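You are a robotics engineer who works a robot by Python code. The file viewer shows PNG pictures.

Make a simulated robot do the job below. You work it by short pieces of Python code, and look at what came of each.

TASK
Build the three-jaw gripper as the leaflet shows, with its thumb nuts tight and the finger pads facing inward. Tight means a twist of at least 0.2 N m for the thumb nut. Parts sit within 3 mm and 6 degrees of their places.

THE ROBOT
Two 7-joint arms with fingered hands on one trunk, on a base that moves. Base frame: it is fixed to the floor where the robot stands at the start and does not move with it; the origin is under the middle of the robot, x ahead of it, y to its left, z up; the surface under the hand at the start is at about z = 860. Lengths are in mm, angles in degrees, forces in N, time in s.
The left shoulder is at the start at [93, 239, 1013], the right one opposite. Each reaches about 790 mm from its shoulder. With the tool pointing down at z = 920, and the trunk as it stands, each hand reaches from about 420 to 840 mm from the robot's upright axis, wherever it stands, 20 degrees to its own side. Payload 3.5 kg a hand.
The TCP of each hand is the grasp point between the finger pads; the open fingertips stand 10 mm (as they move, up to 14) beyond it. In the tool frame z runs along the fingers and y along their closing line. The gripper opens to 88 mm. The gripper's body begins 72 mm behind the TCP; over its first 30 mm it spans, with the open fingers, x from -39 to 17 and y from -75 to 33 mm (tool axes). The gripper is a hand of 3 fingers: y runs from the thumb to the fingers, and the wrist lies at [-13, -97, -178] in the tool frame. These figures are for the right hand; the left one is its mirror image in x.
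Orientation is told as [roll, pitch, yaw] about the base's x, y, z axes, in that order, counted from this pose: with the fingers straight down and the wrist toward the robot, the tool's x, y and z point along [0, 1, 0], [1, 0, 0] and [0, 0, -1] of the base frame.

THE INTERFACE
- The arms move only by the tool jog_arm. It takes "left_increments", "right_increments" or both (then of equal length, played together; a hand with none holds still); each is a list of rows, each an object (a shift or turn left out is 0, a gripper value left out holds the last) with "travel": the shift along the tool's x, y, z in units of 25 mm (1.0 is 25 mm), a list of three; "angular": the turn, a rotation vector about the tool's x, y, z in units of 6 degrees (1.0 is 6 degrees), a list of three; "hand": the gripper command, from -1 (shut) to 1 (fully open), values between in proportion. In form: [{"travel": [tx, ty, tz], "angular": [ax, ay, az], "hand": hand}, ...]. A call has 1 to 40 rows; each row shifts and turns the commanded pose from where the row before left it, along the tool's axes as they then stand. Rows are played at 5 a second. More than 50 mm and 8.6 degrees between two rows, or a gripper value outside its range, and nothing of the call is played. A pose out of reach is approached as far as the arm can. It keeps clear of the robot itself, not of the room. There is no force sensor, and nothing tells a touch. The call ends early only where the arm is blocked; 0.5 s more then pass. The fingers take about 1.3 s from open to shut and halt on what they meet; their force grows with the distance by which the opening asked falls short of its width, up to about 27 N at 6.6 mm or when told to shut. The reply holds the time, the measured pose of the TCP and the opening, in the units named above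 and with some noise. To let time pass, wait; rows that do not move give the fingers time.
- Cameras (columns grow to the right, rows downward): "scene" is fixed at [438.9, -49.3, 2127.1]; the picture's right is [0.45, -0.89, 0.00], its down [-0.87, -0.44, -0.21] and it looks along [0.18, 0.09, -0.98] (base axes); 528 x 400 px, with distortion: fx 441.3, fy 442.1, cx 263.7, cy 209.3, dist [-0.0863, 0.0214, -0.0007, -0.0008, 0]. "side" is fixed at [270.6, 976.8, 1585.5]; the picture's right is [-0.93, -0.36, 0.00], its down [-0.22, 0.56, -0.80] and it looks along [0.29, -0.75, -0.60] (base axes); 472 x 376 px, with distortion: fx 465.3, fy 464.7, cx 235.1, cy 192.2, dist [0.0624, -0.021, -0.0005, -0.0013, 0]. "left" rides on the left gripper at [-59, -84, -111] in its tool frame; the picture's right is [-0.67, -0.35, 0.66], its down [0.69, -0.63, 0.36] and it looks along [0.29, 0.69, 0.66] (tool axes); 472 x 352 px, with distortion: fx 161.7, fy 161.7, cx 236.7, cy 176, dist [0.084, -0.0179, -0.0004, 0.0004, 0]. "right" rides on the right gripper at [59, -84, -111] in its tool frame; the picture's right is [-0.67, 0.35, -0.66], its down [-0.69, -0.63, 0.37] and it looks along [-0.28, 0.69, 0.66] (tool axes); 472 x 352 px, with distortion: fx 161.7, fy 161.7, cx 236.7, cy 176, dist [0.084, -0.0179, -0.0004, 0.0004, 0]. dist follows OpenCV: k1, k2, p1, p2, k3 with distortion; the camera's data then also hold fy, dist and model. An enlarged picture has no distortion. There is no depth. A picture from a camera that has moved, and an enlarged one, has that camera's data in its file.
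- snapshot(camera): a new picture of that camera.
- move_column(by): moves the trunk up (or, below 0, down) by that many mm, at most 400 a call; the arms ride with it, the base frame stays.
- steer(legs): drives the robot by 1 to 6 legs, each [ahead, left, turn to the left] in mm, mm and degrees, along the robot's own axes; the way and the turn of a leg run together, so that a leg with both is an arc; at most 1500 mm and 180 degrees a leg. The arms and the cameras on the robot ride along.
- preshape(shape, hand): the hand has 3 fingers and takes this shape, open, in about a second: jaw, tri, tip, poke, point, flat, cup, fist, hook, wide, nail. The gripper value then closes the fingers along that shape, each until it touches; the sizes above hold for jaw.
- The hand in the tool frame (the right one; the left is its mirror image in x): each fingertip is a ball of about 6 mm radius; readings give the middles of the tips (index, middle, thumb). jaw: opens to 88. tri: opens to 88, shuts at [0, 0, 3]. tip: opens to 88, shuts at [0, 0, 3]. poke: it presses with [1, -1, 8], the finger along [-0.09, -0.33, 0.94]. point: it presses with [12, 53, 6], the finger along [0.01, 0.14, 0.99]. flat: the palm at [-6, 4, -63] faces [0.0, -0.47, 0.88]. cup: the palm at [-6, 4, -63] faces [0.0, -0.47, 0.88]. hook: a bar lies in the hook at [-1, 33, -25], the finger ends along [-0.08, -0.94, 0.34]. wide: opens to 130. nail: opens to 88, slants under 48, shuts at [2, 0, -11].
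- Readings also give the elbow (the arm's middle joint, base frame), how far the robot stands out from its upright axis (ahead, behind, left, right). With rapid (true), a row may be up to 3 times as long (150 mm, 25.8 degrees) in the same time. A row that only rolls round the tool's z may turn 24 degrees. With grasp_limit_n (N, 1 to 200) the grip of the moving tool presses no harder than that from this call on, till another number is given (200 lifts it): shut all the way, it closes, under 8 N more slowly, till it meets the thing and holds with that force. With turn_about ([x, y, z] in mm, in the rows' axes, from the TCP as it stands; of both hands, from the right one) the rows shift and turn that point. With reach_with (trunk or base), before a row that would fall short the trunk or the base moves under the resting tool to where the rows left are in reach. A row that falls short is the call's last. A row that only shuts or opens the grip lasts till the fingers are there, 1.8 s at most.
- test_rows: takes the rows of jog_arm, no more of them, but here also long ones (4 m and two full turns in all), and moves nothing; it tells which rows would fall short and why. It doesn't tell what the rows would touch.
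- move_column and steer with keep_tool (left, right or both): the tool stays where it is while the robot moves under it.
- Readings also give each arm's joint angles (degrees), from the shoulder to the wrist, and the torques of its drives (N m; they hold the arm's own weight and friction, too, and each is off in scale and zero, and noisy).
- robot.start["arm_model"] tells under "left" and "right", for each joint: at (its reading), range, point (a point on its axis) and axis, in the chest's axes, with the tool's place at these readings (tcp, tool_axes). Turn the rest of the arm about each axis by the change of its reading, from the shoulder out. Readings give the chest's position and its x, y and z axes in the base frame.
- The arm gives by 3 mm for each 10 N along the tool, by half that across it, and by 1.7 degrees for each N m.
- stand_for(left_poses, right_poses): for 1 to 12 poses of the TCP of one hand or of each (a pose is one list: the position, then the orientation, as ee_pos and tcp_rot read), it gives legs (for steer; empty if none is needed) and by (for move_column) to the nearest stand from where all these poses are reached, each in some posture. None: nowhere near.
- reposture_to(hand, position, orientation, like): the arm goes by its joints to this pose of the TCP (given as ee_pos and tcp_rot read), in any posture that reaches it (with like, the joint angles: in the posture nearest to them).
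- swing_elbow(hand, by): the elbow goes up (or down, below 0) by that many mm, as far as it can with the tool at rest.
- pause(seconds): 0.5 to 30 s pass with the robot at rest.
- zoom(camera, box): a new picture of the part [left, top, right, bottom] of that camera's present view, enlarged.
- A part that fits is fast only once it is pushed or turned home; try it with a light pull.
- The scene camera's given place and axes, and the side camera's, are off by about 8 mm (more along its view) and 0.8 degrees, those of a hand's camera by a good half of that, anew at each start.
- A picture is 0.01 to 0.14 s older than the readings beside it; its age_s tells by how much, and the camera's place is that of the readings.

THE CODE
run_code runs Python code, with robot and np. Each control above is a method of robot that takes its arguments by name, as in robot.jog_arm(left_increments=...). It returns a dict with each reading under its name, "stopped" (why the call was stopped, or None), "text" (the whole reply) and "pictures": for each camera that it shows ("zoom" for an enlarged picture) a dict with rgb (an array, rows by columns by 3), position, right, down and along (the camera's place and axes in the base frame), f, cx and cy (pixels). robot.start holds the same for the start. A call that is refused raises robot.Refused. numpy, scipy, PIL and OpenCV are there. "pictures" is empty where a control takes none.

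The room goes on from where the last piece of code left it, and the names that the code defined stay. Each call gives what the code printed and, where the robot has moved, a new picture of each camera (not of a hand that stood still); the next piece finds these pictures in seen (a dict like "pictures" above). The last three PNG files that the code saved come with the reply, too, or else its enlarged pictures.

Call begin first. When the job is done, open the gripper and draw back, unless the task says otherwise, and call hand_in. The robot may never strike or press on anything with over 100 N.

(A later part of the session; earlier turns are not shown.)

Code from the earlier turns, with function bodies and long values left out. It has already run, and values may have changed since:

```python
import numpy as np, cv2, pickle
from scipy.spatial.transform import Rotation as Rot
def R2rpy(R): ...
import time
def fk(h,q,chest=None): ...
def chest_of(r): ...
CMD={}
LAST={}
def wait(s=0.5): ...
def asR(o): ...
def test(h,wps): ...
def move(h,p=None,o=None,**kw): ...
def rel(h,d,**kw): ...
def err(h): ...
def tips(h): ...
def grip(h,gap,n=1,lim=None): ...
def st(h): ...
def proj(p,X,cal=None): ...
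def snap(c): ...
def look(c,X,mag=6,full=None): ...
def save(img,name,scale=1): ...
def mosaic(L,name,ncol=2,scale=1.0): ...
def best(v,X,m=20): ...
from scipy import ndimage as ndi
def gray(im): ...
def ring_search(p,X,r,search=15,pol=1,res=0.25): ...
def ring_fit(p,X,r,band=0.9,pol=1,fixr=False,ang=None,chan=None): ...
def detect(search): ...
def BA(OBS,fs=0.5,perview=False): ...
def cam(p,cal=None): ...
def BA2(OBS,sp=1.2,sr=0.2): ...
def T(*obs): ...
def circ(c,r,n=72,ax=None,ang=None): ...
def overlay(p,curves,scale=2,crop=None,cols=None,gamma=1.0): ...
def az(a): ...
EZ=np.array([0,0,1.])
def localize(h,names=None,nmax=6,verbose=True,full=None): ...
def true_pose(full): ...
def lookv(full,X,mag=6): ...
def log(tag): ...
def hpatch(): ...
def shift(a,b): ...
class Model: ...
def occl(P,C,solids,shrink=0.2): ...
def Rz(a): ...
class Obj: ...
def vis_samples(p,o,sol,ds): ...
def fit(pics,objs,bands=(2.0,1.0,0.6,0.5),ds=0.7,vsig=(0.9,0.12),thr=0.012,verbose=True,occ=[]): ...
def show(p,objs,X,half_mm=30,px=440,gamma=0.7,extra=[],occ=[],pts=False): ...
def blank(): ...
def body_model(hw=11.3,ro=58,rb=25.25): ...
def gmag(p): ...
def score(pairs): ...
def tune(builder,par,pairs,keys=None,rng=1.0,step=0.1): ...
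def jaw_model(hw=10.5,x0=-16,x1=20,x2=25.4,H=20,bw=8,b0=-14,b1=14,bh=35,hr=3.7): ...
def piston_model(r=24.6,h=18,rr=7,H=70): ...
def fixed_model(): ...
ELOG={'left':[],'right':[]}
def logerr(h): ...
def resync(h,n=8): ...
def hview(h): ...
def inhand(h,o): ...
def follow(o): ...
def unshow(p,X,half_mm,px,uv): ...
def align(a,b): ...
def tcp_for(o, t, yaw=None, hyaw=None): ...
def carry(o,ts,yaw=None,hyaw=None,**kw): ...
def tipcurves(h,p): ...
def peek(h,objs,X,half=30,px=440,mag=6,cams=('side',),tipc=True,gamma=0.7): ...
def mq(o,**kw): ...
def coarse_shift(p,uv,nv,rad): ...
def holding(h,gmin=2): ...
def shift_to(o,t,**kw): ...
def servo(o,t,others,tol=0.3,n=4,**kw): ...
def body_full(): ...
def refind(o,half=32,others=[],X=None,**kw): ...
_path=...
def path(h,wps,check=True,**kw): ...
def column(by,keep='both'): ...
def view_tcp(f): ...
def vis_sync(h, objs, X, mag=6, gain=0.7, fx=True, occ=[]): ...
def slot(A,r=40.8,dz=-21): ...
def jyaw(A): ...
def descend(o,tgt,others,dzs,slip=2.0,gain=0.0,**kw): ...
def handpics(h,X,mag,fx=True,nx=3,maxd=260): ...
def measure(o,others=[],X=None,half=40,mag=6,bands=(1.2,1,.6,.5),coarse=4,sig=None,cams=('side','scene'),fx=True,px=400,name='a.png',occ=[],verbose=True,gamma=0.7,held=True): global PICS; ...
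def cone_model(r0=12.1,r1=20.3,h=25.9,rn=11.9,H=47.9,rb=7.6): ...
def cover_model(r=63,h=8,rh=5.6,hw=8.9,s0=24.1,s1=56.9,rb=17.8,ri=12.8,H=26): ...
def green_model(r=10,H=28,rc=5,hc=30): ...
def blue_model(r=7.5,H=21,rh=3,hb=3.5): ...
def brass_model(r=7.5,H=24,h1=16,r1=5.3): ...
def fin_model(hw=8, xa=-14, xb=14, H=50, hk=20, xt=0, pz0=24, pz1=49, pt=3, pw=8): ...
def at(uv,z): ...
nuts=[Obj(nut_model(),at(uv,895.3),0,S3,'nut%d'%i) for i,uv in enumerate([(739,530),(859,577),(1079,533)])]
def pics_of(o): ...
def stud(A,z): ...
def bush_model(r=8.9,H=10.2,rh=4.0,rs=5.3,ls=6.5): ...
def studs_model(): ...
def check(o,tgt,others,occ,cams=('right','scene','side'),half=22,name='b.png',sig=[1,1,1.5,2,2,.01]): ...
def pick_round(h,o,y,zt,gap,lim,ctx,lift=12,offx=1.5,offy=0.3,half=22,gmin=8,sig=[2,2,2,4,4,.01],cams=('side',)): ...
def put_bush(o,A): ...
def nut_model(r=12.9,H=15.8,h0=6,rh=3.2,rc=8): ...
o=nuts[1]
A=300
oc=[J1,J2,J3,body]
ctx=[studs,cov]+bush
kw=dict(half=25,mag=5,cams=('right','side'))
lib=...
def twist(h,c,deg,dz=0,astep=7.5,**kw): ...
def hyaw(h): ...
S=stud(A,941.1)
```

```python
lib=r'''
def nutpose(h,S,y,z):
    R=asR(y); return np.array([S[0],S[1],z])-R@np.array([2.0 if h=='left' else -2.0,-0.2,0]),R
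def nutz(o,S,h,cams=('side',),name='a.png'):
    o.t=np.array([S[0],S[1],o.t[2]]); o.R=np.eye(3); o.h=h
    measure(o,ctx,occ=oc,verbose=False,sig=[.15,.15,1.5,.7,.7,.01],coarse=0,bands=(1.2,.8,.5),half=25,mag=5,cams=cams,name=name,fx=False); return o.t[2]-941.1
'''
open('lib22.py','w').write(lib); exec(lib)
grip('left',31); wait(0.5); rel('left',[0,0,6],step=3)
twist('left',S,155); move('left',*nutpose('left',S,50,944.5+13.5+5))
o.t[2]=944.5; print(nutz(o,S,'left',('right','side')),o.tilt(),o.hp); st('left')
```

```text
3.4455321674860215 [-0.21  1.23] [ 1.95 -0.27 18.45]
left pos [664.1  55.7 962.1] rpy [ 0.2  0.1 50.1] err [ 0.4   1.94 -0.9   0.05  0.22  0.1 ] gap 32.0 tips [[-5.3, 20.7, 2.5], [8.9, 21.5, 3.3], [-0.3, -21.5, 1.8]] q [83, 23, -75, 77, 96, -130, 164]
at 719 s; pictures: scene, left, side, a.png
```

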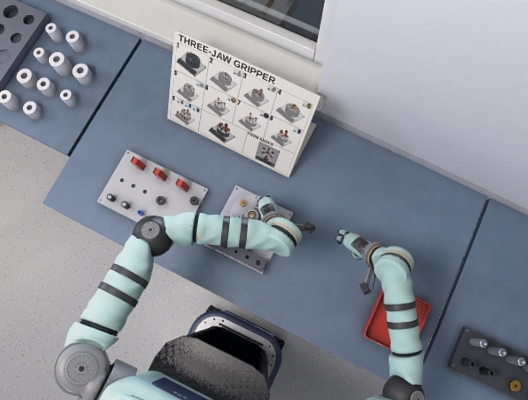

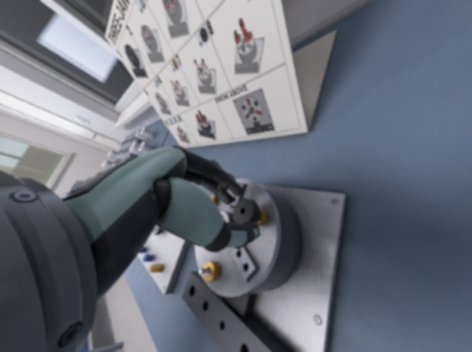

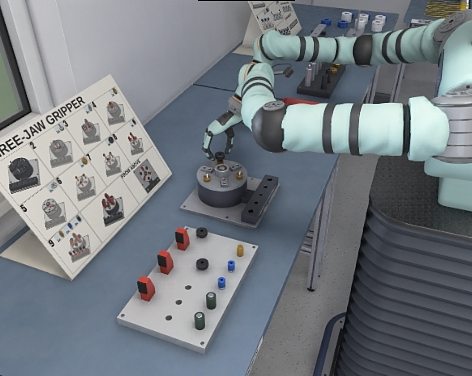

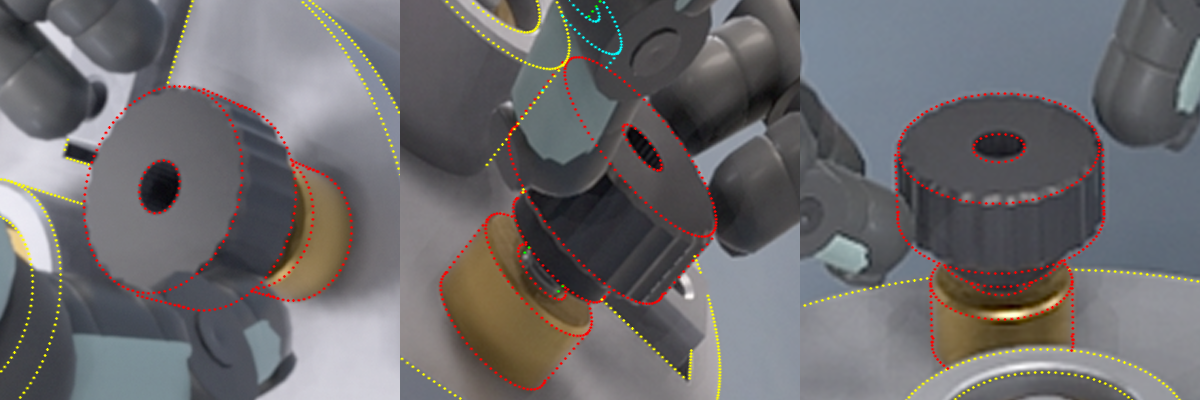

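```python
lib=r'''
def stroke(h,o,S,y0,deg,lim=6,cams=('right','side'),press=1.0):
    z=o.t[2]; move(h,*nutpose(h,S,y0,z+13.5),step=3)
    grip(h,0,lim=lim); wait(0.5); g0=LAST[h+'_finger_gap']
    rel(h,[0,0,-press]); twist(h,S,-deg,dz=-deg/360.); g1=LAST[h+'_finger_gap']; T=tips(h)
    grip(h,31); rel(h,[0,0,5+press],step=3); twist(h,S,deg,astep=8.3)
    o.t[2]-=deg/360.*0.8; dz=nutz(o,S,h,cams); print('stroke %d: height %.2f'%(deg,dz),'lean',o.tilt(),'hp',o.hp,'gaps',g0,g1,T[:,0],'t',LAST['time_s']); return dz
'''
open('lib23.py','w').write(lib); exec(lib)
t0=time.time()
for k in range(6):
    dz=stroke('left',o,S,45,165)
    if dz<0.75: break
print(time.time()-t0); st('left')
```

```text
stroke 165: height 2.99 lean [0.5  0.84] hp [ 2.05 -0.24 18.5 ] gaps 20.4 19.3 [-5.6 10.3  1.3] t 735.5
stroke 165: height 2.56 lean [-0.13  0.99] hp [ 2.01 -0.24 18.47] gaps 19.1 18.4 [-5.2 10.5  1.2] t 751.1
stroke 165: height 2.08 lean [0.48 0.63] hp [ 2.05 -0.28 18.52] gaps 20.3 20.2 [-5.1  9.9 -1. ] t 767.0
stroke 165: height 1.55 lean [0.03 0.96] hp [ 2.05 -0.25 18.57] gaps 19.1 20.0 [-5.1  9.6 -1.1] t 783.2
stroke 165: height 1.08 lean [-0.48  0.35] hp [ 2.03 -0.2  18.52] gaps 21.4 18.8 [-4.9  9.  -1.6] t 799.2
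stroke 165: height 0.62 lean [-0.28 -1.14] hp [ 1.95 -0.11 18.5 ] gaps 21.2 19.6 [-4.8 10.  -0.2] t 814.6
120.33481073379517
left pos [658.7  54.7 961.9] rpy [ 0.1  0.3 43.9] err [-4.9   1.08  1.68 -0.14  0.28 -1.1 ] gap 30.2 tips [[-5.6, 21.5, 3.3], [9.4, 21.4, 4.3], [0.4, -22.0, 3.2]] q [91, 26, -88, 81, 97, -113, 157]
at 815 s; pictures: scene, left, side, a.png
```

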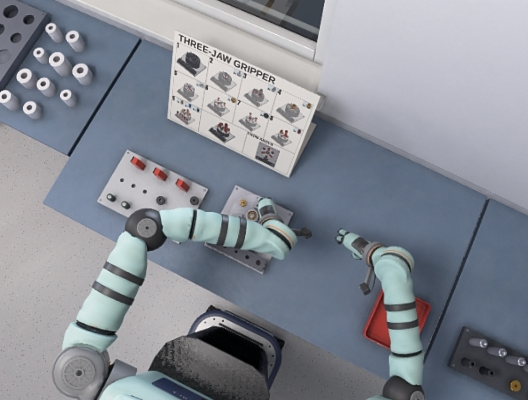

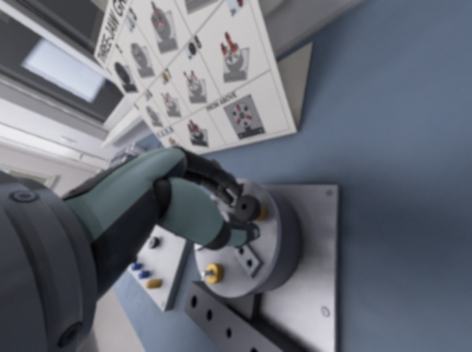

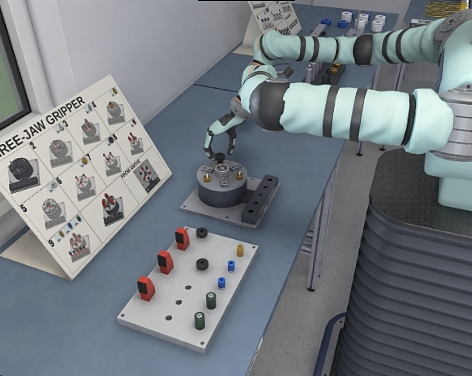

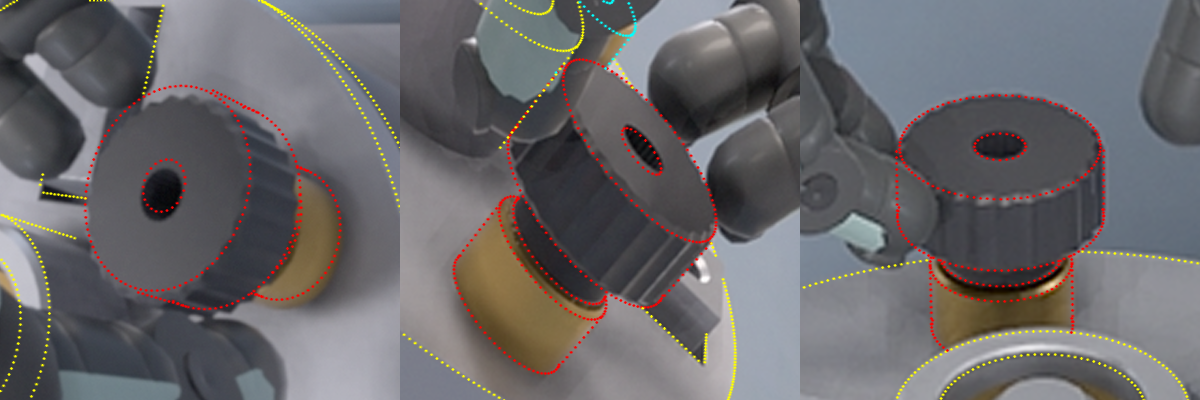

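```python
print(LAST['text'][:200]); print(LAST['left_elbow'],LAST['chest position'],LAST['robot x, y, heading'],err('right'))
wait(1); print(err('left'))
rel('left',[0,0,15],step=5); wait(0.5); print(err('left'))
twist('left',S,-40); wait(0.5); print(err('left'))
twist('left',S,-40); wait(0.5); print(err('left')); st('left'); blank()
```

```text
time_s: 814.6
left_ee_pos: [658.7, 54.7, 961.9]
left_tcp_rot: [0.1, 0.3, 43.9]
left_finger_gap: 30.2
left_shape: jaw
left_fingertips: [[-5.6, 21.5, 3.3], [9.4, 21.4, 4.3], [0.4, -22.0, 3.2]]
left_join
[468.9, 249.3, 1218.6] [110.0, -1.5, 1213.1] [111.8, -3.1, -0.0] [ 1.3  -1.7   1.    0.3   0.19 -0.1 ]
[-4.9   1.18  1.78 -0.14  0.28 -1.1 ]
[-4.2  -1.22  1.58 -0.14  0.28 -1.1 ]
[-3.31 -0.72  1.48  0.3   0.02 -0.5 ]
[-3.96  0.16  2.38  0.17  0.24 -0.6 ]
left pos [657.1  53.3 977.6] rpy [ -0.    0.3 -35.6] err [-3.96  0.16  2.38  0.17  0.24 -0.6 ] gap 30.2 tips [[-5.6, 21.5, 3.3], [9.4, 21.4, 4.3], [0.4, -22.0, 3.2]] q [80, 46, -76, 95, 79, -60, 54]
at 823 s; pictures: scene, left, side, z.png
```

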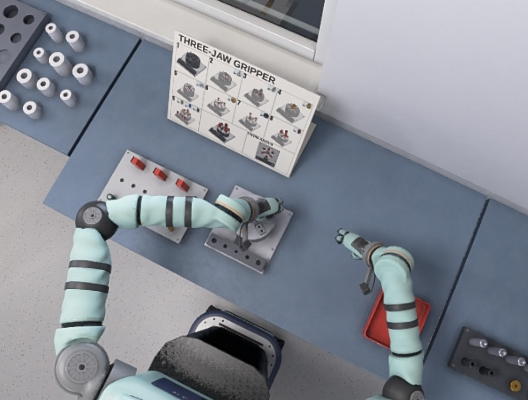

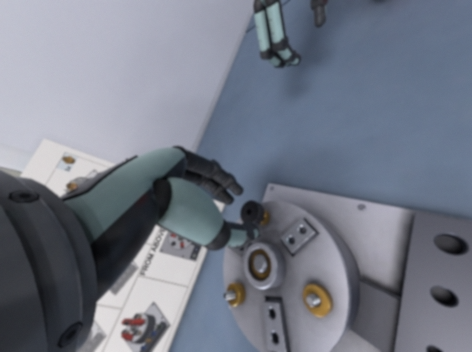

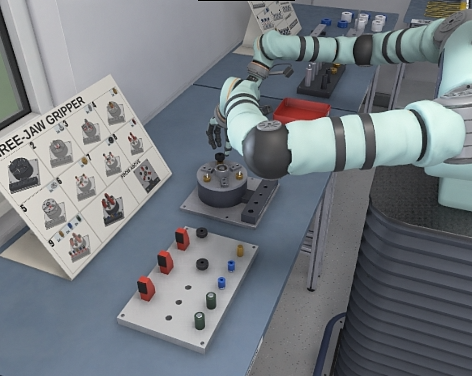

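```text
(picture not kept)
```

```python
lib=r'''
def back(h,S,deg,n=3):
    E=[]
    for i in range(n): twist(h,S,deg/n,astep=8.3); E.append(err(h))
    e=np.mean(E,0); g=1.0 if np.linalg.norm(e[:3])>2 else 0.5
    CMD[h]=(CMD[h][0]+g*e[:3],Rot.from_rotvec(np.radians(g*e[3:])).as_matrix()@CMD[h][1]); return e
def stroke(h,o,S,y0,deg,lim=6,cams=('right','side'),press=1.0):
    z=o.t[2]; move(h,*nutpose(h,S,y0,z+13.5),step=3)
    grip(h,0,lim=lim); wait(0.5); g0=LAST[h+'_finger_gap']
    rel(h,[0,0,-press]); r=twist(h,S,-deg,dz=-deg/360.); g1=LAST[h+'_finger_gap']; T=tips(h); e1=err(h)
    grip(h,31); rel(h,[0,0,5+press],step=3); e=back(h,S,deg)
    o.t[2]-=deg/360.*0.8; dz=nutz(o,S,h,cams); print('stroke %d: height %.2f'%(deg,dz),'gaps',g0,g1,T[:,0],'end err',e1,'resync',e); return dz
def torq(h,n=6):
    T=[]
    for i in range(n): wait(0.5); T.append(LAST[h+'_joint torques'])
    return np.mean(T,0)
def wrench(h,dT,S):
    # wrench that the hand exerts, about the point S
    p,R,J,_=fk(h,LAST[h+'_joint angles'],chest_of(LAST)); J=J.copy(); J[:3]=(J[:3]+np.cross(J[3:].T,np.array(S)-CMD[h][0]).T)/1000.
    sg=np.array([.4,.4,.3,.3,.04,.04,.025]); pr=np.array([6,6,6,.15,.15,2.])
    A=np.vstack([J.T/sg[:,None],np.diag(1/pr)]); b=np.r_[dT/sg,np.zeros(6)]
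    w=np.linalg.lstsq(A,b,rcond=None)[0]; return w,np.sqrt(np.diag(np.linalg.inv(A.T@A)))
'''
open('lib24.py','w').write(lib); exec(lib)
print(back('left',S,60)); print(back('left',S,10,2))
dz=stroke('left',o,S,35,140)
# free-air baseline over the tightening arc
move('left',*nutpose('left',S,22,941.1+13.5+6)); BASE={}
for y in range(20,-61,-10):
    twist('left',S,y-hyaw('left'),astep=2.5); BASE[y]=torq('left',4); print(y,BASE[y],err('left')[3:])
```

```text
[-4.07 -0.03  2.55  0.05  0.15 -0.83]
[ 0.79  0.55 -0.62 -0.02  0.03  0.03]
stroke 140: height 0.32 gaps 18.7 17.3 [-5.3  9.   0.8] end err [ 0.74 -1.02  0.17 -0.29  0.08 -0.  ] resync [ 0.19 -0.55  1.27 -0.13  0.07  0.2 ]
20 [15.26  4.34  5.36  0.02 -0.38 -0.3  -0.01] [0.12 0.26 0.2 ]
10 [15.14  4.29  5.48  0.24 -0.37 -0.23 -0.01] [-0.08 -0.12 -0.1 ]
0 [14.96  4.26  5.54  0.3  -0.36 -0.18 -0.01] [-0.2  0.1  0.1]
-10 [14.88  4.25  5.63  0.4  -0.32 -0.1  -0.01] [ 0.3  -0.05  0.  ]
-20 [14.88  4.41  5.68  0.41 -0.27 -0.02 -0.01] [0.26 0.12 0.1 ]
-30 [14.88  4.45  5.75  0.4  -0.21  0.05 -0.01] [0.14 0.04 0.3 ]
-40 [14.9   4.59  5.7   0.4  -0.15  0.11 -0.02] [ 0.08 -0.06  0.2 ]
-50 [15.11  4.66  5.75  0.44 -0.06  0.21 -0.01] [-0.14  0.01  0.4 ]
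-60 [15.24  4.85  5.74  0.58  0.01  0.21 -0.02] [ 0.14 -0.04  0.2 ]
at 878 s; pictures: scene, left, side, a.png
```

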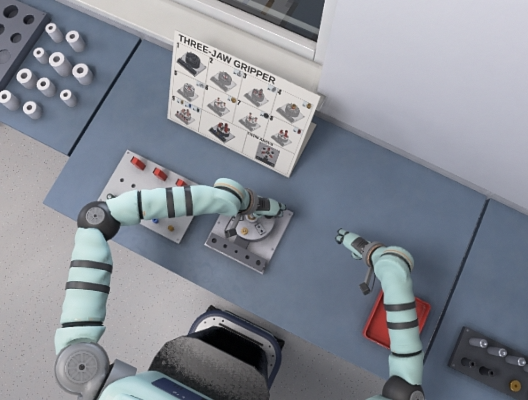

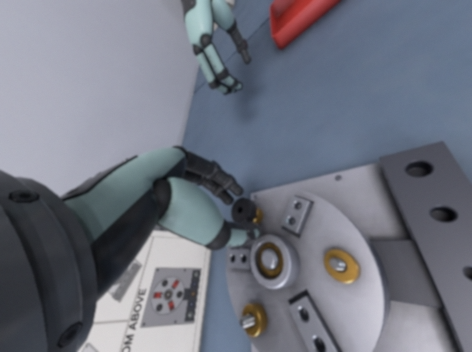

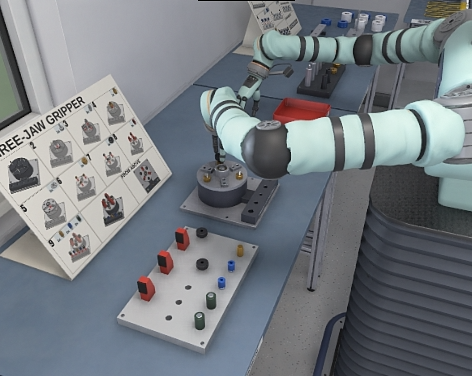

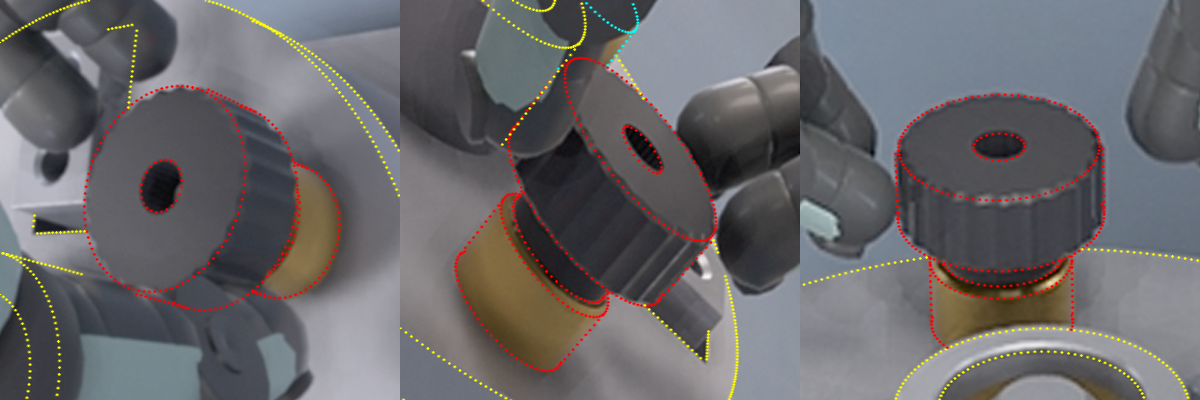

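```python
print(back('left',S,82))
def tighten(h,S,lim,ys,stop=0.33,base=None,pics=True):
    base=base or BASE; move(h,*nutpose(h,S,ys[0]+2,941.2+13.5),step=3); grip(h,0,lim=lim); wait(0.7); L=[]; best=0
    for y in ys:
        twist(h,S,y-hyaw(h),astep=2.5); dT=torq(h,4)-base[y]; w,sd=wrench(h,dT,S+10*EZ)
        print(y,'dT',dT,'F',w[:3].round(1),'Tz %.2f +- %.2f'%(-w[5],sd[5]),'yawerr %.1f'%err(h)[5],'gap',LAST[h+'_finger_gap'],'tipx',tips(h)[:,0])
        if pics: f=snap(h); L.append(show(lookv(f,S+10*EZ,6),[],S+10*EZ,25,260))
        best=max(best,abs(w[5]))
        if abs(w[5])>stop or LAST[h+'_finger_gap']<11: break
    if pics: mosaic(L,'b.png',5)
    return best
tighten('left',S,12,list(range(20,-61,-10)))
```

```text
[-1.65 -0.07 -0.5   0.17  0.04  0.07]
20 dT [-0.36 -0.18 -0.26  0.14  0.12  0.12 -0.01] F [-0.1 -0.2 -0.9] Tz 0.03 +- 0.08 yawerr 0.3 gap 15.8 tipx [-5.8  8.7  0.4]
10 dT [ 0.4  -0.1   0.21 -0.03 -0.03 -0.03 -0.01] F [-0.2 -0.1  0.8] Tz 0.00 +- 0.08 yawerr -0.0 gap 15.6 tipx [-5.8  8.7  0.2]
0 dT [ 0.51 -0.09  0.38  0.27  0.02  0.06 -0.  ] F [-0.7 -0.2  1.2] Tz 0.02 +- 0.07 yawerr 0.1 gap 16.1 tipx [-5.8  8.7  0.5]
-10 dT [-0.78 -0.18 -0.61  0.22  0.2  -0.03 -0.04] F [-0.8  0.4 -1.1] Tz 0.02 +- 0.07 yawerr 0.1 gap 16.4 tipx [-5.8  8.7 -1.4]
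-20 dT [-0.79  0.23 -0.8   0.45  0.34 -0.24 -0.09] F [-2.7  1.9  0. ] Tz 0.03 +- 0.07 yawerr 0.0 gap 16.2 tipx [-5.4 10.   0.2]
-30 dT [-0.7   1.3  -1.01 -0.47  0.04 -0.53 -0.12] F [-1.   3.1 -0.2] Tz 0.06 +- 0.07 yawerr 0.0 gap 16.1 tipx [-5.4 10.   0.2]
-40 dT [-1.87  0.04 -1.63  0.57  0.38 -0.43 -0.03] F [-3.1  2.  -1.8] Tz 0.00 +- 0.07 yawerr 0.3 gap 16.1 tipx [-5.4 10.   0.2]
-50 dT [-1.44  1.22 -1.55  0.35  0.24 -0.87 -0.06] F [-4.4  4.6  0.3] Tz 0.03 +- 0.08 yawerr 0.1 gap 15.5 tipx [-5.4 10.3  0.2]
-60 dT [-1.07  0.47 -0.98  0.36  0.16 -0.54  0.  ] F [-2.8  2.3 -0.2] Tz 0.01 +- 0.08 yawerr 0.3 gap 15.1 tipx [-5.4 10.3  0.8]
at 918 s; pictures: scene, left, side, b.png
```

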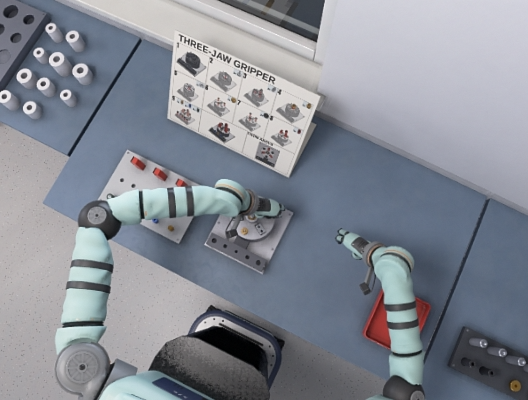

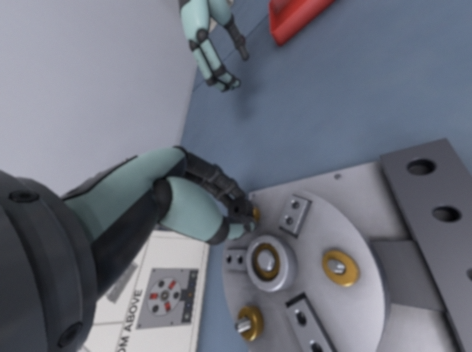

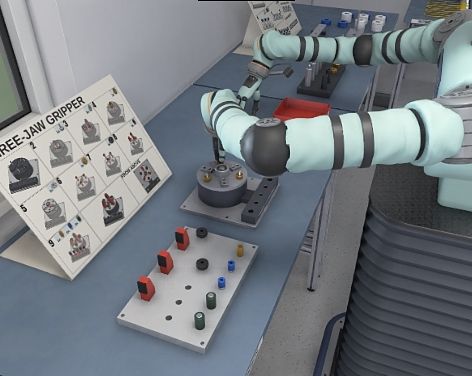

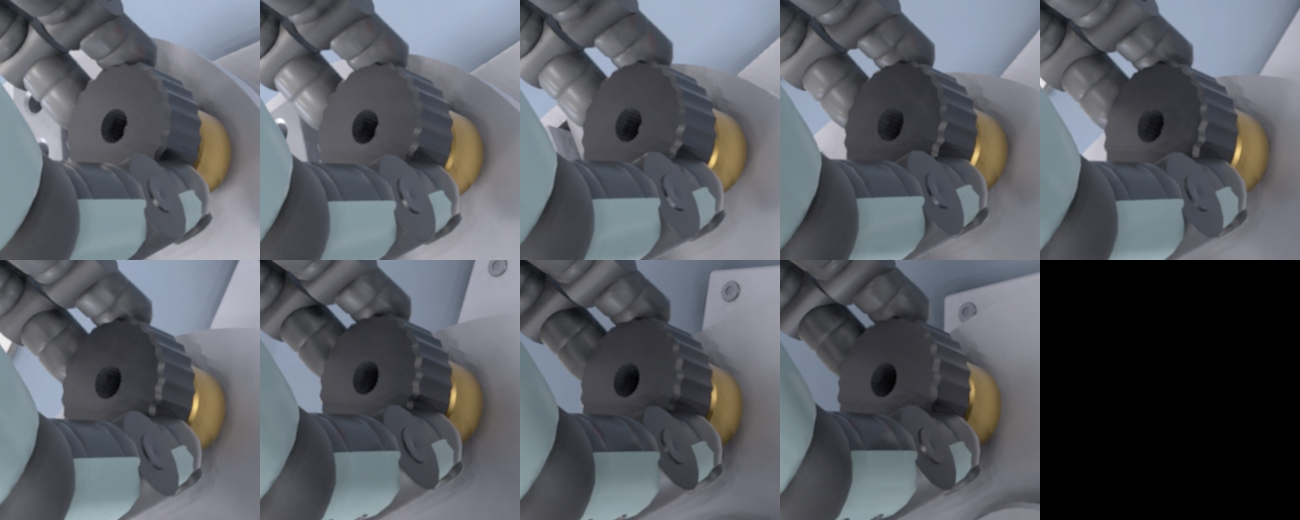

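```python
def regrip(h,S,y0=22):
    grip(h,31); rel(h,[0,0,6],step=3); print('resync',back(h,S,y0-hyaw(h)))
regrip('left',S); o.t[2]=941.2; print(nutz(o,S,'left',('right','side')))
tighten('left',S,12,list(range(20,-61,-10)))
```

```text
resync [-1.99  0.83  0.53 -0.05  0.02  0.13]
0.15811909200613172
20 dT [ 1.42  1.37  0.46 -1.24 -0.71 -0.31  0.04] F [3.4 0.6 1.4] Tz 0.03 +- 0.08 yawerr -0.1 gap 18.3 tipx [-5.4  8.7 -0.9]
10 dT [ 0.66  1.2   0.07 -1.05 -0.39 -0.38 -0.02] F [1.9 1.4 1. ] Tz 0.00 +- 0.08 yawerr 0.1 gap 16.9 tipx [-6.2  8.7  0.4]
0 dT [ 1.23  0.12  0.81 -0.24 -0.21  0.06  0.02] F [ 0.6 -0.5  1.9] Tz 0.02 +- 0.07 yawerr 0.1 gap 18.2 tipx [-5.5  9.3  0.6]
-10 dT [ 2.25  0.58  1.58 -0.48 -0.42  0.01  0.03] F [ 1.1 -0.3  3.9] Tz 0.02 +- 0.07 yawerr 0.1 gap 17.9 tipx [-5.5  9.3 -0.3]
-20 dT [ 0.44  0.69  0.09 -0.51 -0.14 -0.17 -0.06] F [0.5 1.  0.9] Tz 0.05 +- 0.07 yawerr 0.5 gap 16.4 tipx [-5.5  9.3 -0.7]
-30 dT [ 0.75  0.74  0.39 -0.48 -0.15 -0.07 -0.04] F [0.6 0.9 1.5] Tz 0.06 +- 0.07 yawerr 0.4 gap 16.4 tipx [-5.5  9.3 -0.6]
-40 dT [ 0.63  0.62  0.21 -0.65 -0.15 -0.08 -0.04] F [0.9 0.8 0.9] Tz 0.03 +- 0.07 yawerr 0.5 gap 16.5 tipx [-4.3  9.2 -0.2]
-50 dT [-0.03  1.33 -0.4  -0.45 -0.03 -0.41 -0.06] F [-1.1  3.   1.3] Tz 0.05 +- 0.08 yawerr 0.1 gap 16.6 tipx [-5.5  8.1 -1.4]
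-60 dT [ 0.08  1.23 -0.27 -0.43 -0.08 -0.4  -0.06] F [-1.   2.8  1.3] Tz 0.06 +- 0.08 yawerr 0.3 gap 16.7 tipx [-5.5  8.3 -1.4]
at 961 s; pictures: scene, side, a.png, b.png
```

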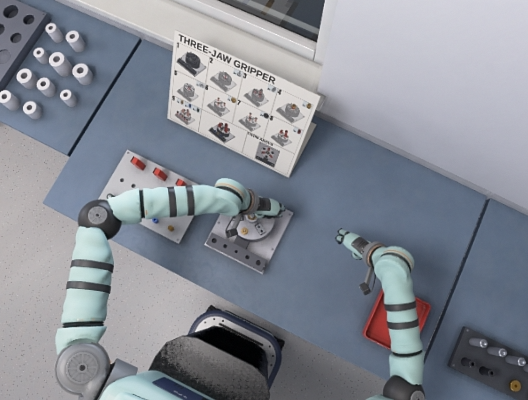

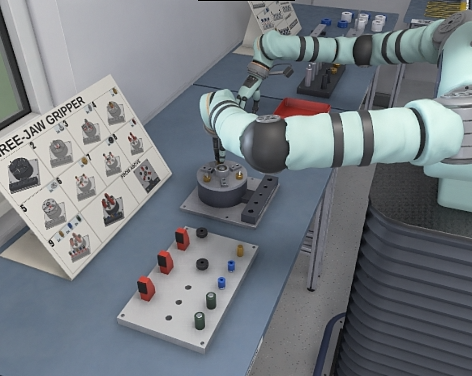

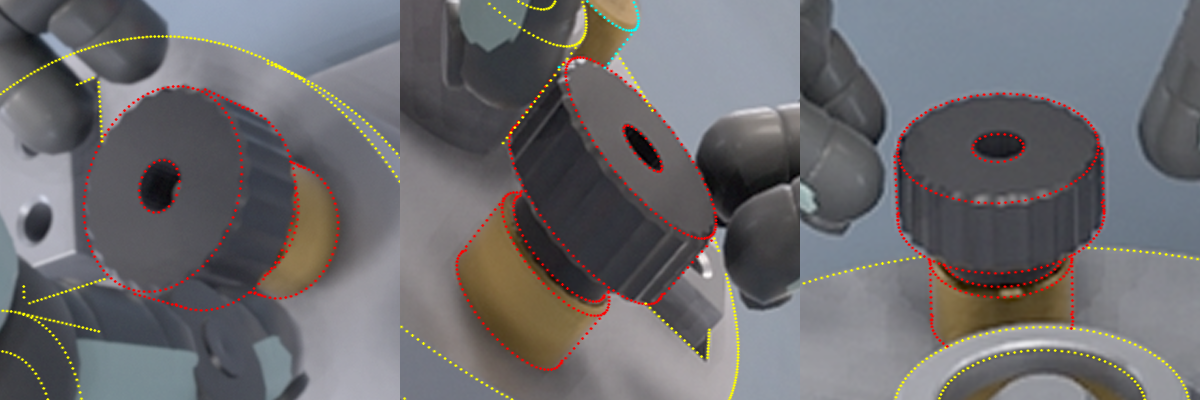

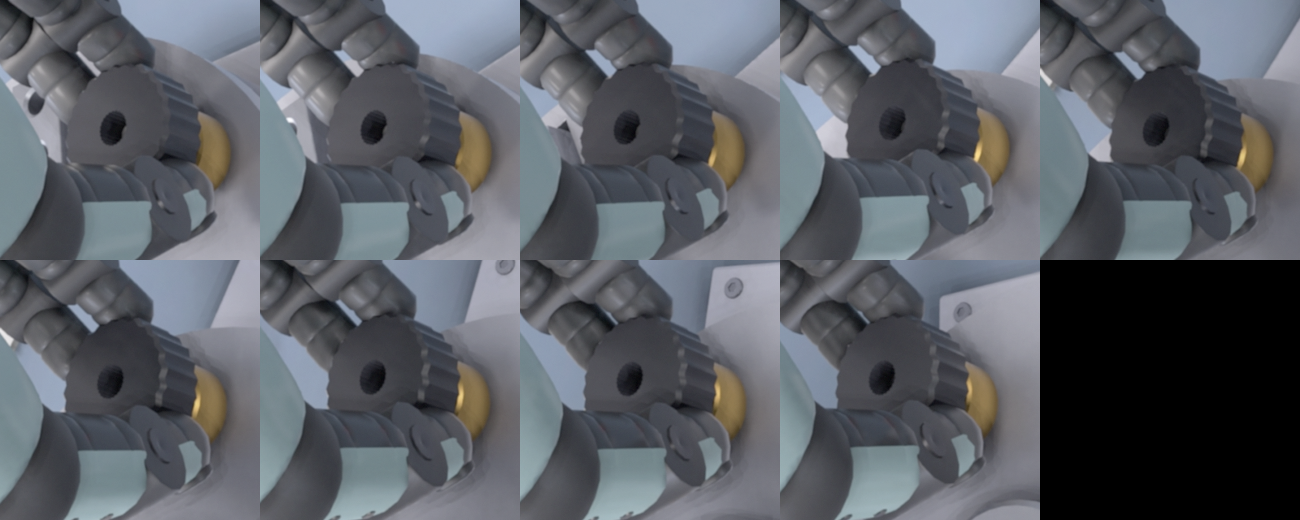

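```python
lib=r'''
def knurl(p,S,z,N=None,span=38,a0=None):
    C=cam(p)[1]; ac=np.degrees(np.arctan2(C[1]-S[1],C[0]-S[0])) if a0 is None else a0
    a=ac+np.arange(-span,span,0.5); zz=np.linspace(8,14,9)
    P=np.array([[[S[0]+12.7*np.cos(np.radians(t)),S[1]+12.7*np.sin(np.radians(t)),z+k] for t in a] for k in zz])
    uv=proj(p,P.reshape(-1,3)).reshape(len(zz),-1,2).astype(np.float32); v=np.log(cv2.remap(gray(p['rgb']),uv[...,0],uv[...,1],cv2.INTER_CUBIC).mean(0)+5)
    v=(v-ndi.gaussian_filter1d(v,14,mode='nearest'))*np.hanning(len(v))
    if N is None: return [abs((v*np.exp(-1j*n*np.radians(a))).sum()) for n in range(14,34)]
    c=(v*np.exp(-1j*N*np.radians(a))).sum(); return (-np.degrees(np.angle(c))/N)%(360/N),abs(c)
'''
open('lib25.py','w').write(lib); exec(lib)
n0=nuts[0]; pz=look('scene',n0.t+10*EZ); aa=np.radians(np.arange(0,360,1.)); P=n0.t+np.c_[12.7*np.cos(aa),12.7*np.sin(aa),15.7+0*aa]
uv=proj(pz,P).astype(np.float32); v=ndi.map_coordinates(gray(pz['rgb']),[uv[:,1],uv[:,0]],order=1); sp=np.abs(np.fft.rfft(v)); print(np.argsort(-sp[12:40])[:3]+12)
regrip('left',S); o.t[2]=941.1; print(nutz(o,S,'left',('right','side'))); print(np.round(knurl(PICS[1],S,941.1,span=60),1))
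NK=int(np.argmax(sp[12:40])+12)
def tighten(h,S,lim,ys,stop=0.33,base=None,pics=True,obs='right',zt=13.5):
    base=base or BASE; move(h,*nutpose(h,S,ys[0]+2,941.1+zt),step=3); grip(h,0,lim=lim); wait(0.7); L=[]; best=0
    for y in ys:
        twist(h,S,y-hyaw(h),astep=2.5); dT=torq(h,4)-base[y]; w,sd=wrench(h,dT,S+10*EZ)
        f=snap(h); f['view']={'d':np.zeros(6),'tcp':CMD[h][0].copy()}; p=lookv(f,S+10*EZ,6)
        nn=Obj(nuts[0].m,[S[0],S[1],941.1],0); fit([p],[nn],bands=(1,.6),coarse=3,verbose=False,vsig=(2,0.1))
        ph=knurl(p,S,941.1,NK,span=30,a0=y+(250 if h=='left' else 110))
        print(y,'F',w[:3].round(1),'Tz %.2f'%(-w[5]),'dT7 %.2f'%dT[6],'yawerr %.1f'%err(h)[5],'gap',LAST[h+'_finger_gap'],'tipx',tips(h)[:,0],'knurl world %.1f hand %.1f (%.1f)'%(ph[0],(ph[0]-y)%(360/NK),ph[1]))
        if pics: L.append(show(p,[],S+10*EZ,22,220))
        best=max(best,abs(w[5]))
        if abs(w[5])>stop or LAST[h+'_finger_gap']<10: break
    if pics: mosaic(L,'b.png',5)
    return best
tighten('left',S,14,list(range(20,-61,-10)))
```

```text
[13 23 35]
resync [-0.72  0.37 -0.13  0.16 -0.05  0.03]
-0.05770102411759126
[0.8 1.  1.2 1.6 1.7 1.4 0.7 0.3 1.2 1.9 2.4 2.6 2.5 1.8 0.8 0.3 0.9 1.  0.7 0.3]
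20 F [ 0.7 -0.5  0.8] Tz 0.01 dT7 0.02 yawerr 0.4 gap 19.0 tipx [-4.8  8.4  0.1] knurl world 6.5 hand 14.2 (0.6)
10 F [ 0.5 -0.5  1. ] Tz 0.06 dT7 -0.03 yawerr 0.3 gap 17.6 tipx [-4.8  8.4 -0.6] knurl world 7.0 hand 24.7 (0.6)
0 F [-0.  -0.6  0.9] Tz 0.06 dT7 -0.02 yawerr 0.4 gap 17.6 tipx [-4.8  9.2 -0.1] knurl world 22.1 hand 22.1 (0.9)
-10 F [ 1.5 -1.9  1. ] Tz 0.10 dT7 0.02 yawerr 0.5 gap 17.6 tipx [-4.8  8.6 -1.6] knurl world 16.9 hand 26.9 (0.9)
-20 F [-1.8 -1.1  0.6] Tz 0.12 dT7 -0.03 yawerr 0.6 gap 17.2 tipx [-5.8  9.   0.2] knurl world 7.3 hand 27.3 (0.7)
-30 F [-2.6 -1.   0.7] Tz 0.13 dT7 -0.03 yawerr 0.4 gap 17.7 tipx [-4.4  8.1 -1.4] knurl world 27.3 hand 1.9 (0.5)
-40 F [-2.5 -1.1  0.1] Tz 0.14 dT7 -0.02 yawerr 0.5 gap 17.4 tipx [-5.4  8.1 -0.6] knurl world 9.1 hand 21.4 (0.1)
-50 F [-3.   1.6  1.4] Tz 0.17 dT7 -0.08 yawerr 0.7 gap 17.4 tipx [-5.4  9.4 -0.3] knurl world 25.8 hand 20.4 (0.3)
-60 F [-5.7  0.6  0.8] Tz 0.19 dT7 0.01 yawerr 0.4 gap 17.4 tipx [-5.4  8.9 -0.1] knurl world 15.2 hand 19.8 (0.5)
at 1004 s; pictures: scene, side, a.png, b.png
```

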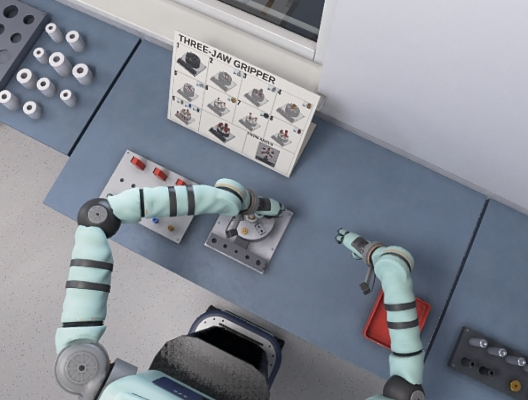

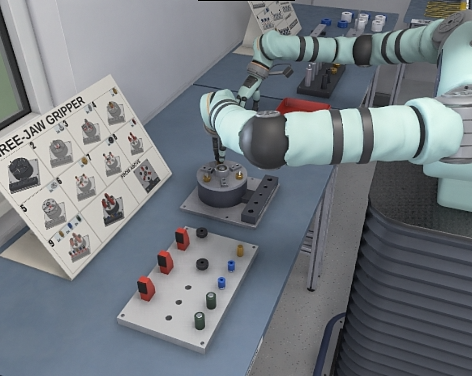

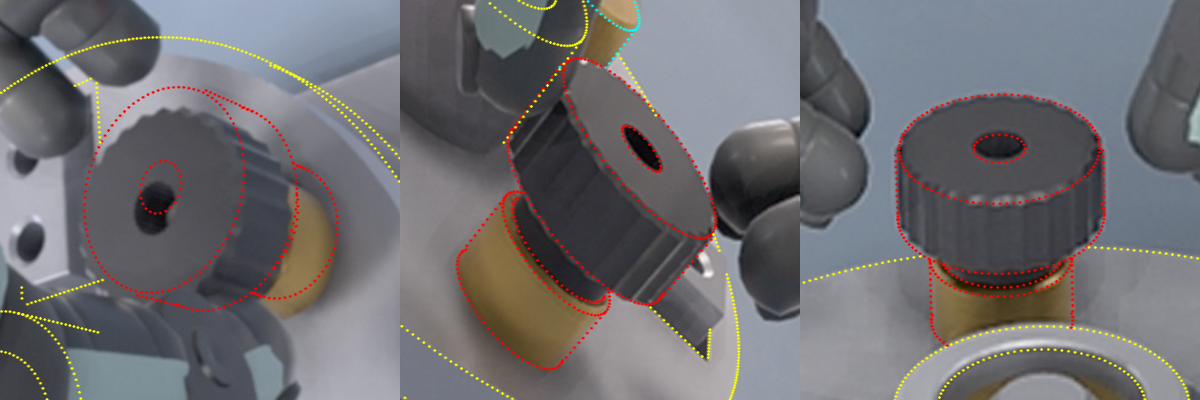

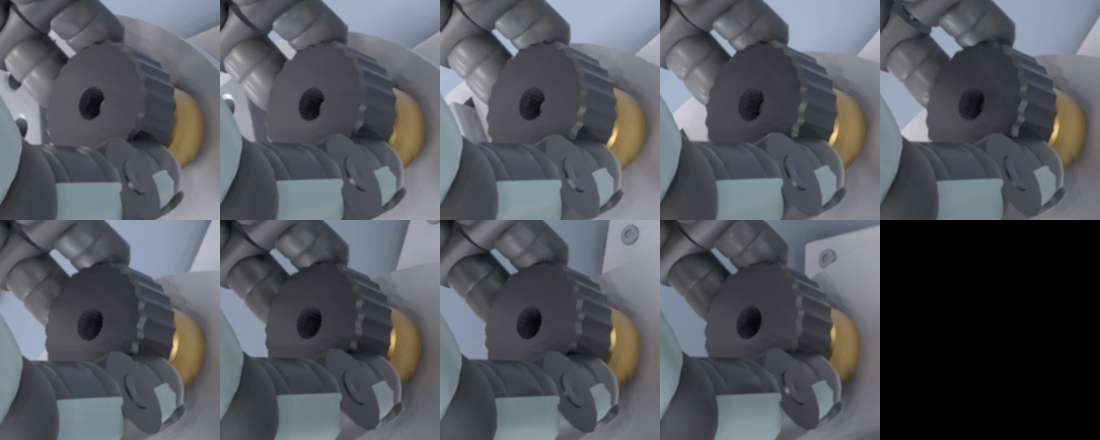

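```python
NK=24
regrip('left',S); print('resync',back('left',S,0.6,2))
tighten('left',S,20,list(range(20,-61,-10)),stop=0.33)
```

```text
resync [-0.35 -1.1  -0.73 -0.16 -0.09  0.27]
resync [-0.67 -1.47 -0.63  0.14 -0.09  0.02]
20 F [-0.9  1.8  0.4] Tz 0.01 dT7 -0.11 yawerr 0.5 gap 18.1 tipx [-4.1  9.5 -1.8] knurl world 4.0 hand 14.0 (4.1)
10 F [1.  0.5 0.3] Tz 0.13 dT7 -0.12 yawerr 0.4 gap 16.7 tipx [-4.6  9.   0.2] knurl world 4.4 hand 9.4 (3.6)
0 F [ 1.4  2.4 -1.6] Tz 0.16 dT7 -0.20 yawerr 0.6 gap 16.3 tipx [-7.3  8.9 -1.3] knurl world 1.6 hand 1.6 (3.6)
-10 F [-0.9  2.7 -1.8] Tz 0.20 dT7 -0.24 yawerr 0.4 gap 17.0 tipx [-5.1  8.9 -1.3] knurl world 7.0 hand 2.0 (3.9)
-20 F [-1.5  2.7 -1.3] Tz 0.22 dT7 -0.27 yawerr 0.4 gap 17.3 tipx [-4.5  8.9  0. ] knurl world 1.3 hand 6.3 (4.2)
-30 F [-1.1  2.6 -1.4] Tz 0.28 dT7 -0.27 yawerr 0.5 gap 17.7 tipx [-4.5  8.9  0. ] knurl world 6.8 hand 6.8 (4.2)
-40 F [-0.5  4.8  0.7] Tz 0.28 dT7 -0.31 yawerr 0.4 gap 18.3 tipx [-4.5  8.8  0. ] knurl world 1.8 hand 11.8 (4.2)
-50 F [0.2 5.2 0.6] Tz 0.32 dT7 -0.34 yawerr 0.8 gap 17.9 tipx [-2.7  9.3  0. ] knurl world 9.3 hand 14.3 (4.5)
-60 F [2.7 5.9 0.6] Tz 0.26 dT7 -0.33 yawerr 0.5 gap 17.8 tipx [-3.9  9.7  0. ] knurl world 2.1 hand 2.1 (4.9)
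at 1046 s; pictures: scene, side, b.png
```

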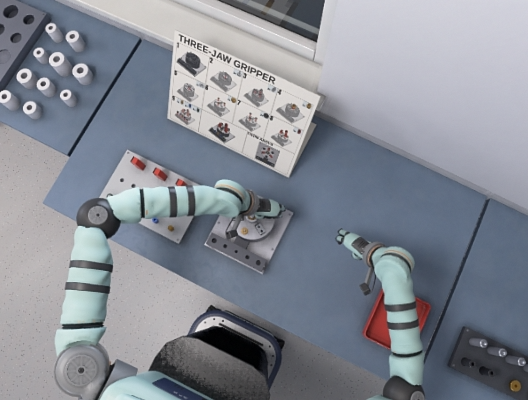

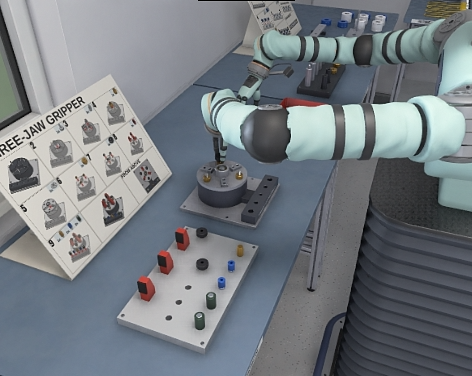

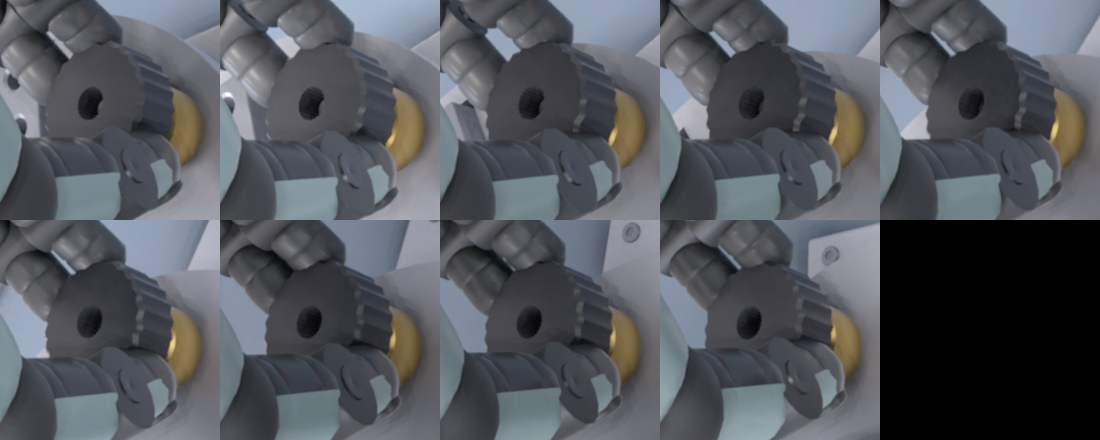

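```python
def unload(h,S,extra=4):
    if extra: twist(h,S,-extra,astep=2)
    T1=torq(h,8); e1=err(h); grip(h,32); wait(0.5); T0=torq(h,8); w,sd=wrench(h,T1-T0,S+10*EZ)
    print('UNLOAD dT',T1-T0,'F',w[:3],'Tz %.3f'%(-w[5]),'yaw spring %.1f'%(e1[5]-err(h)[5])); return -w[5]
unload('left',S)
rel('left',[0,0,8],step=3); print(back('left',S,20-hyaw('left'))); print(nutz(o,S,'left',('right','side')),o.tilt())
```

```text
UNLOAD dT [ 0.74  3.13 -0.04 -1.79 -0.7  -0.53 -0.33] F [2.06 5.04 2.14] Tz 0.238 yaw spring 0.4
[-1.63  0.92 -0.07 -0.12  0.02  0.3 ]
-0.25080226165164277 [0.7  1.12]
at 1064 s; pictures: scene, left, side, a.png
```

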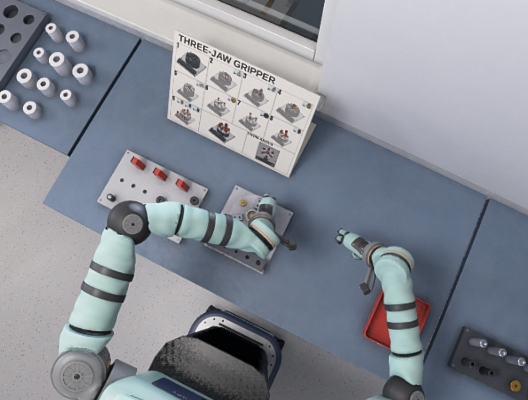

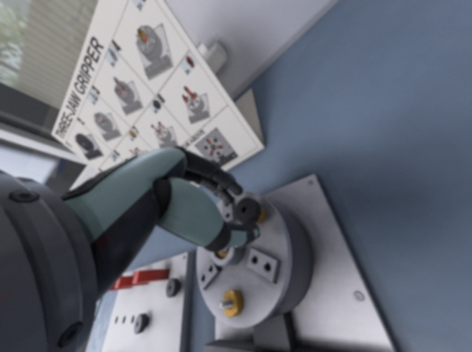

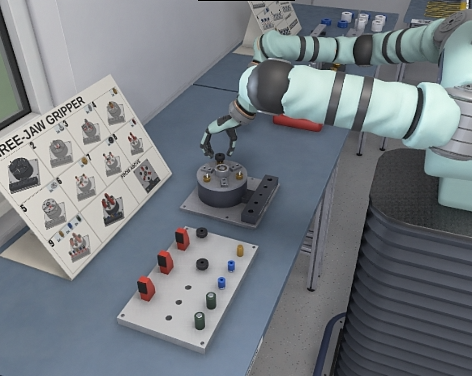

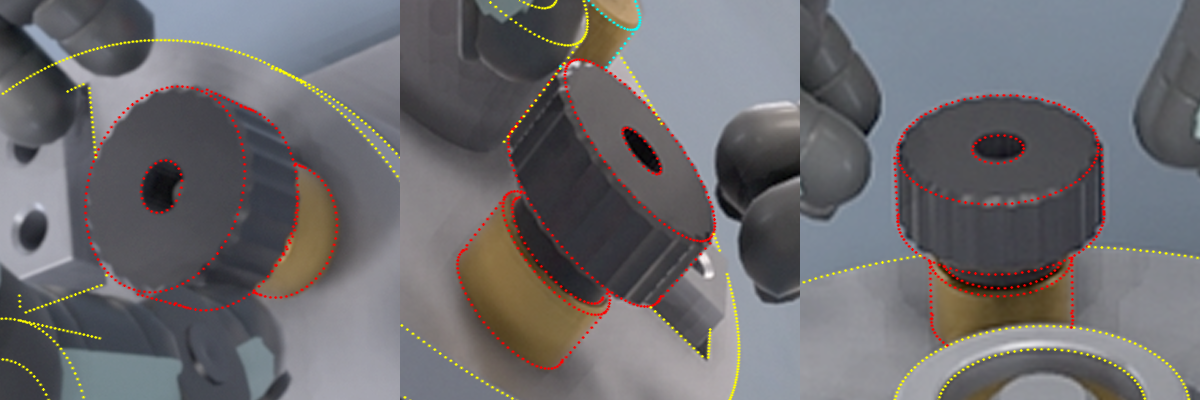

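```python
lib=r'''
def kph(h,S,zn=940.9):
    y=hyaw(h); f=hview(h); p=lookv(f,S+10*EZ,6)
    nn=Obj(nuts[0].m,[S[0],S[1],zn],0); fit([p],[nn],bands=(1,.6),coarse=3,verbose=False,vsig=(2,0.1))
    return knurl(p,S,zn,24,span=30,a0=y+(250 if h=='left' else 110))[0]
def final(h,S,y0,lim,nstep,step=10,zt=13.3):
    move(h,*nutpose(h,S,y0,940.9+zt),step=3); grip(h,0,lim=lim); wait(0.5); ph=kph(h,S); turned=[]
    for i in range(nstep):
        twist(h,S,-step,astep=2.5); p2=kph(h,S); turned.append(round(float((ph-p2+3)%15-3),1)); ph=p2
        if LAST[h+'_finger_gap']<10: break
    print('nut turned per step',turned,'gap',LAST[h+'_finger_gap'],tips(h)[:,0]); T=unload(h,S,0)
    rel(h,[0,0,8],step=3); print('resync',back(h,S,y0-hyaw(h))); return T
'''
open('lib26.py','w').write(lib); exec(lib)
final('left',S,20,27,7); st('left'); print(LAST['left_elbow']); blank()
```

```text
nut turned per step [-0.8, -0.2, 2.3, 1.7, -0.5] gap 9.9 [-4.2  9.7 -7. ]
UNLOAD dT [-3.45 10.65 -6.29 -4.04 -0.42 -3.99 -0.53] F [-2.76 22.37  1.64] Tz -0.222 yaw spring -0.7
resync [-0.45  0.1   1.1   0.12 -0.02  0.13]
left pos [662.3  53.  963.3] rpy [ 0.2  0.  20.2] err [-0.39 -0.13  0.55  0.13  0.08  0.13] gap 33.4 tips [[-4.9, 21.4, 3.4], [9.0, 21.8, 2.9], [0.1, -23.5, 2.7]] q [99, 33, -101, 90, 85, -85, 134]
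[466.1, 273.6, 1264.4]
at 1093 s; pictures: scene, side, z.png
```

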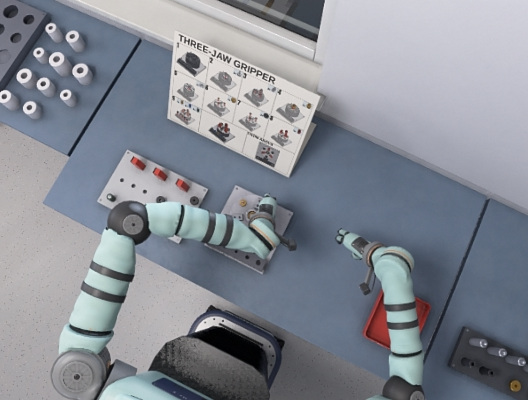

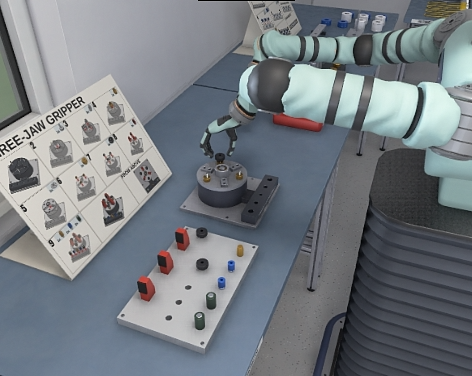

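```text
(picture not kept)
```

```python
lib=r'''
def final(h,S,y0,lim,nstep,step=10,zt=13.0,ox=-0.5,oy=0.0):
    R=asR(y0); move(h,np.array([S[0],S[1],940.9+zt])-R@np.array([ox if h=='left' else -ox,oy,0]),R,step=3); T0=torq(h,4)
    grip(h,0,lim=lim); wait(0.5); ph=kph(h,S); turned=[]
    for i in range(nstep):
        twist(h,S,-step,astep=2.5); p2=kph(h,S); turned.append(round(float((ph-p2+3)%15-3),1)); ph=p2
        if LAST[h+'_finger_gap']<13 or abs(tips(h)[2,0])>3.8: break
    print('nut turned per step',turned,'gap',LAST[h+'_finger_gap'],tips(h)[:,0]); T=unload(h,S,0)
    rel(h,[0,0,8],step=3); print('resync',back(h,S,y0-hyaw(h))); return T
'''
open('lib26b.py','w').write(lib); exec(lib)
final('left',S,20,21,7); print(nutz(o,S,'left',('right','side')),o.tilt())
```

```text
nut turned per step [-0.4, 1.2, -0.7] gap 15.4 [-4.   8.4  3.9]
UNLOAD dT [ 2.02 -4.13  3.26  1.96  0.07  1.75  0.3 ] F [-0.31 -9.12  1.23] Tz 0.068 yaw spring 0.2
resync [-0.29  0.58 -0.37 -0.09 -0.01  0.1 ]
-0.24942426642292048 [0.33 1.15]
at 1119 s; pictures: scene, side, a.png
```

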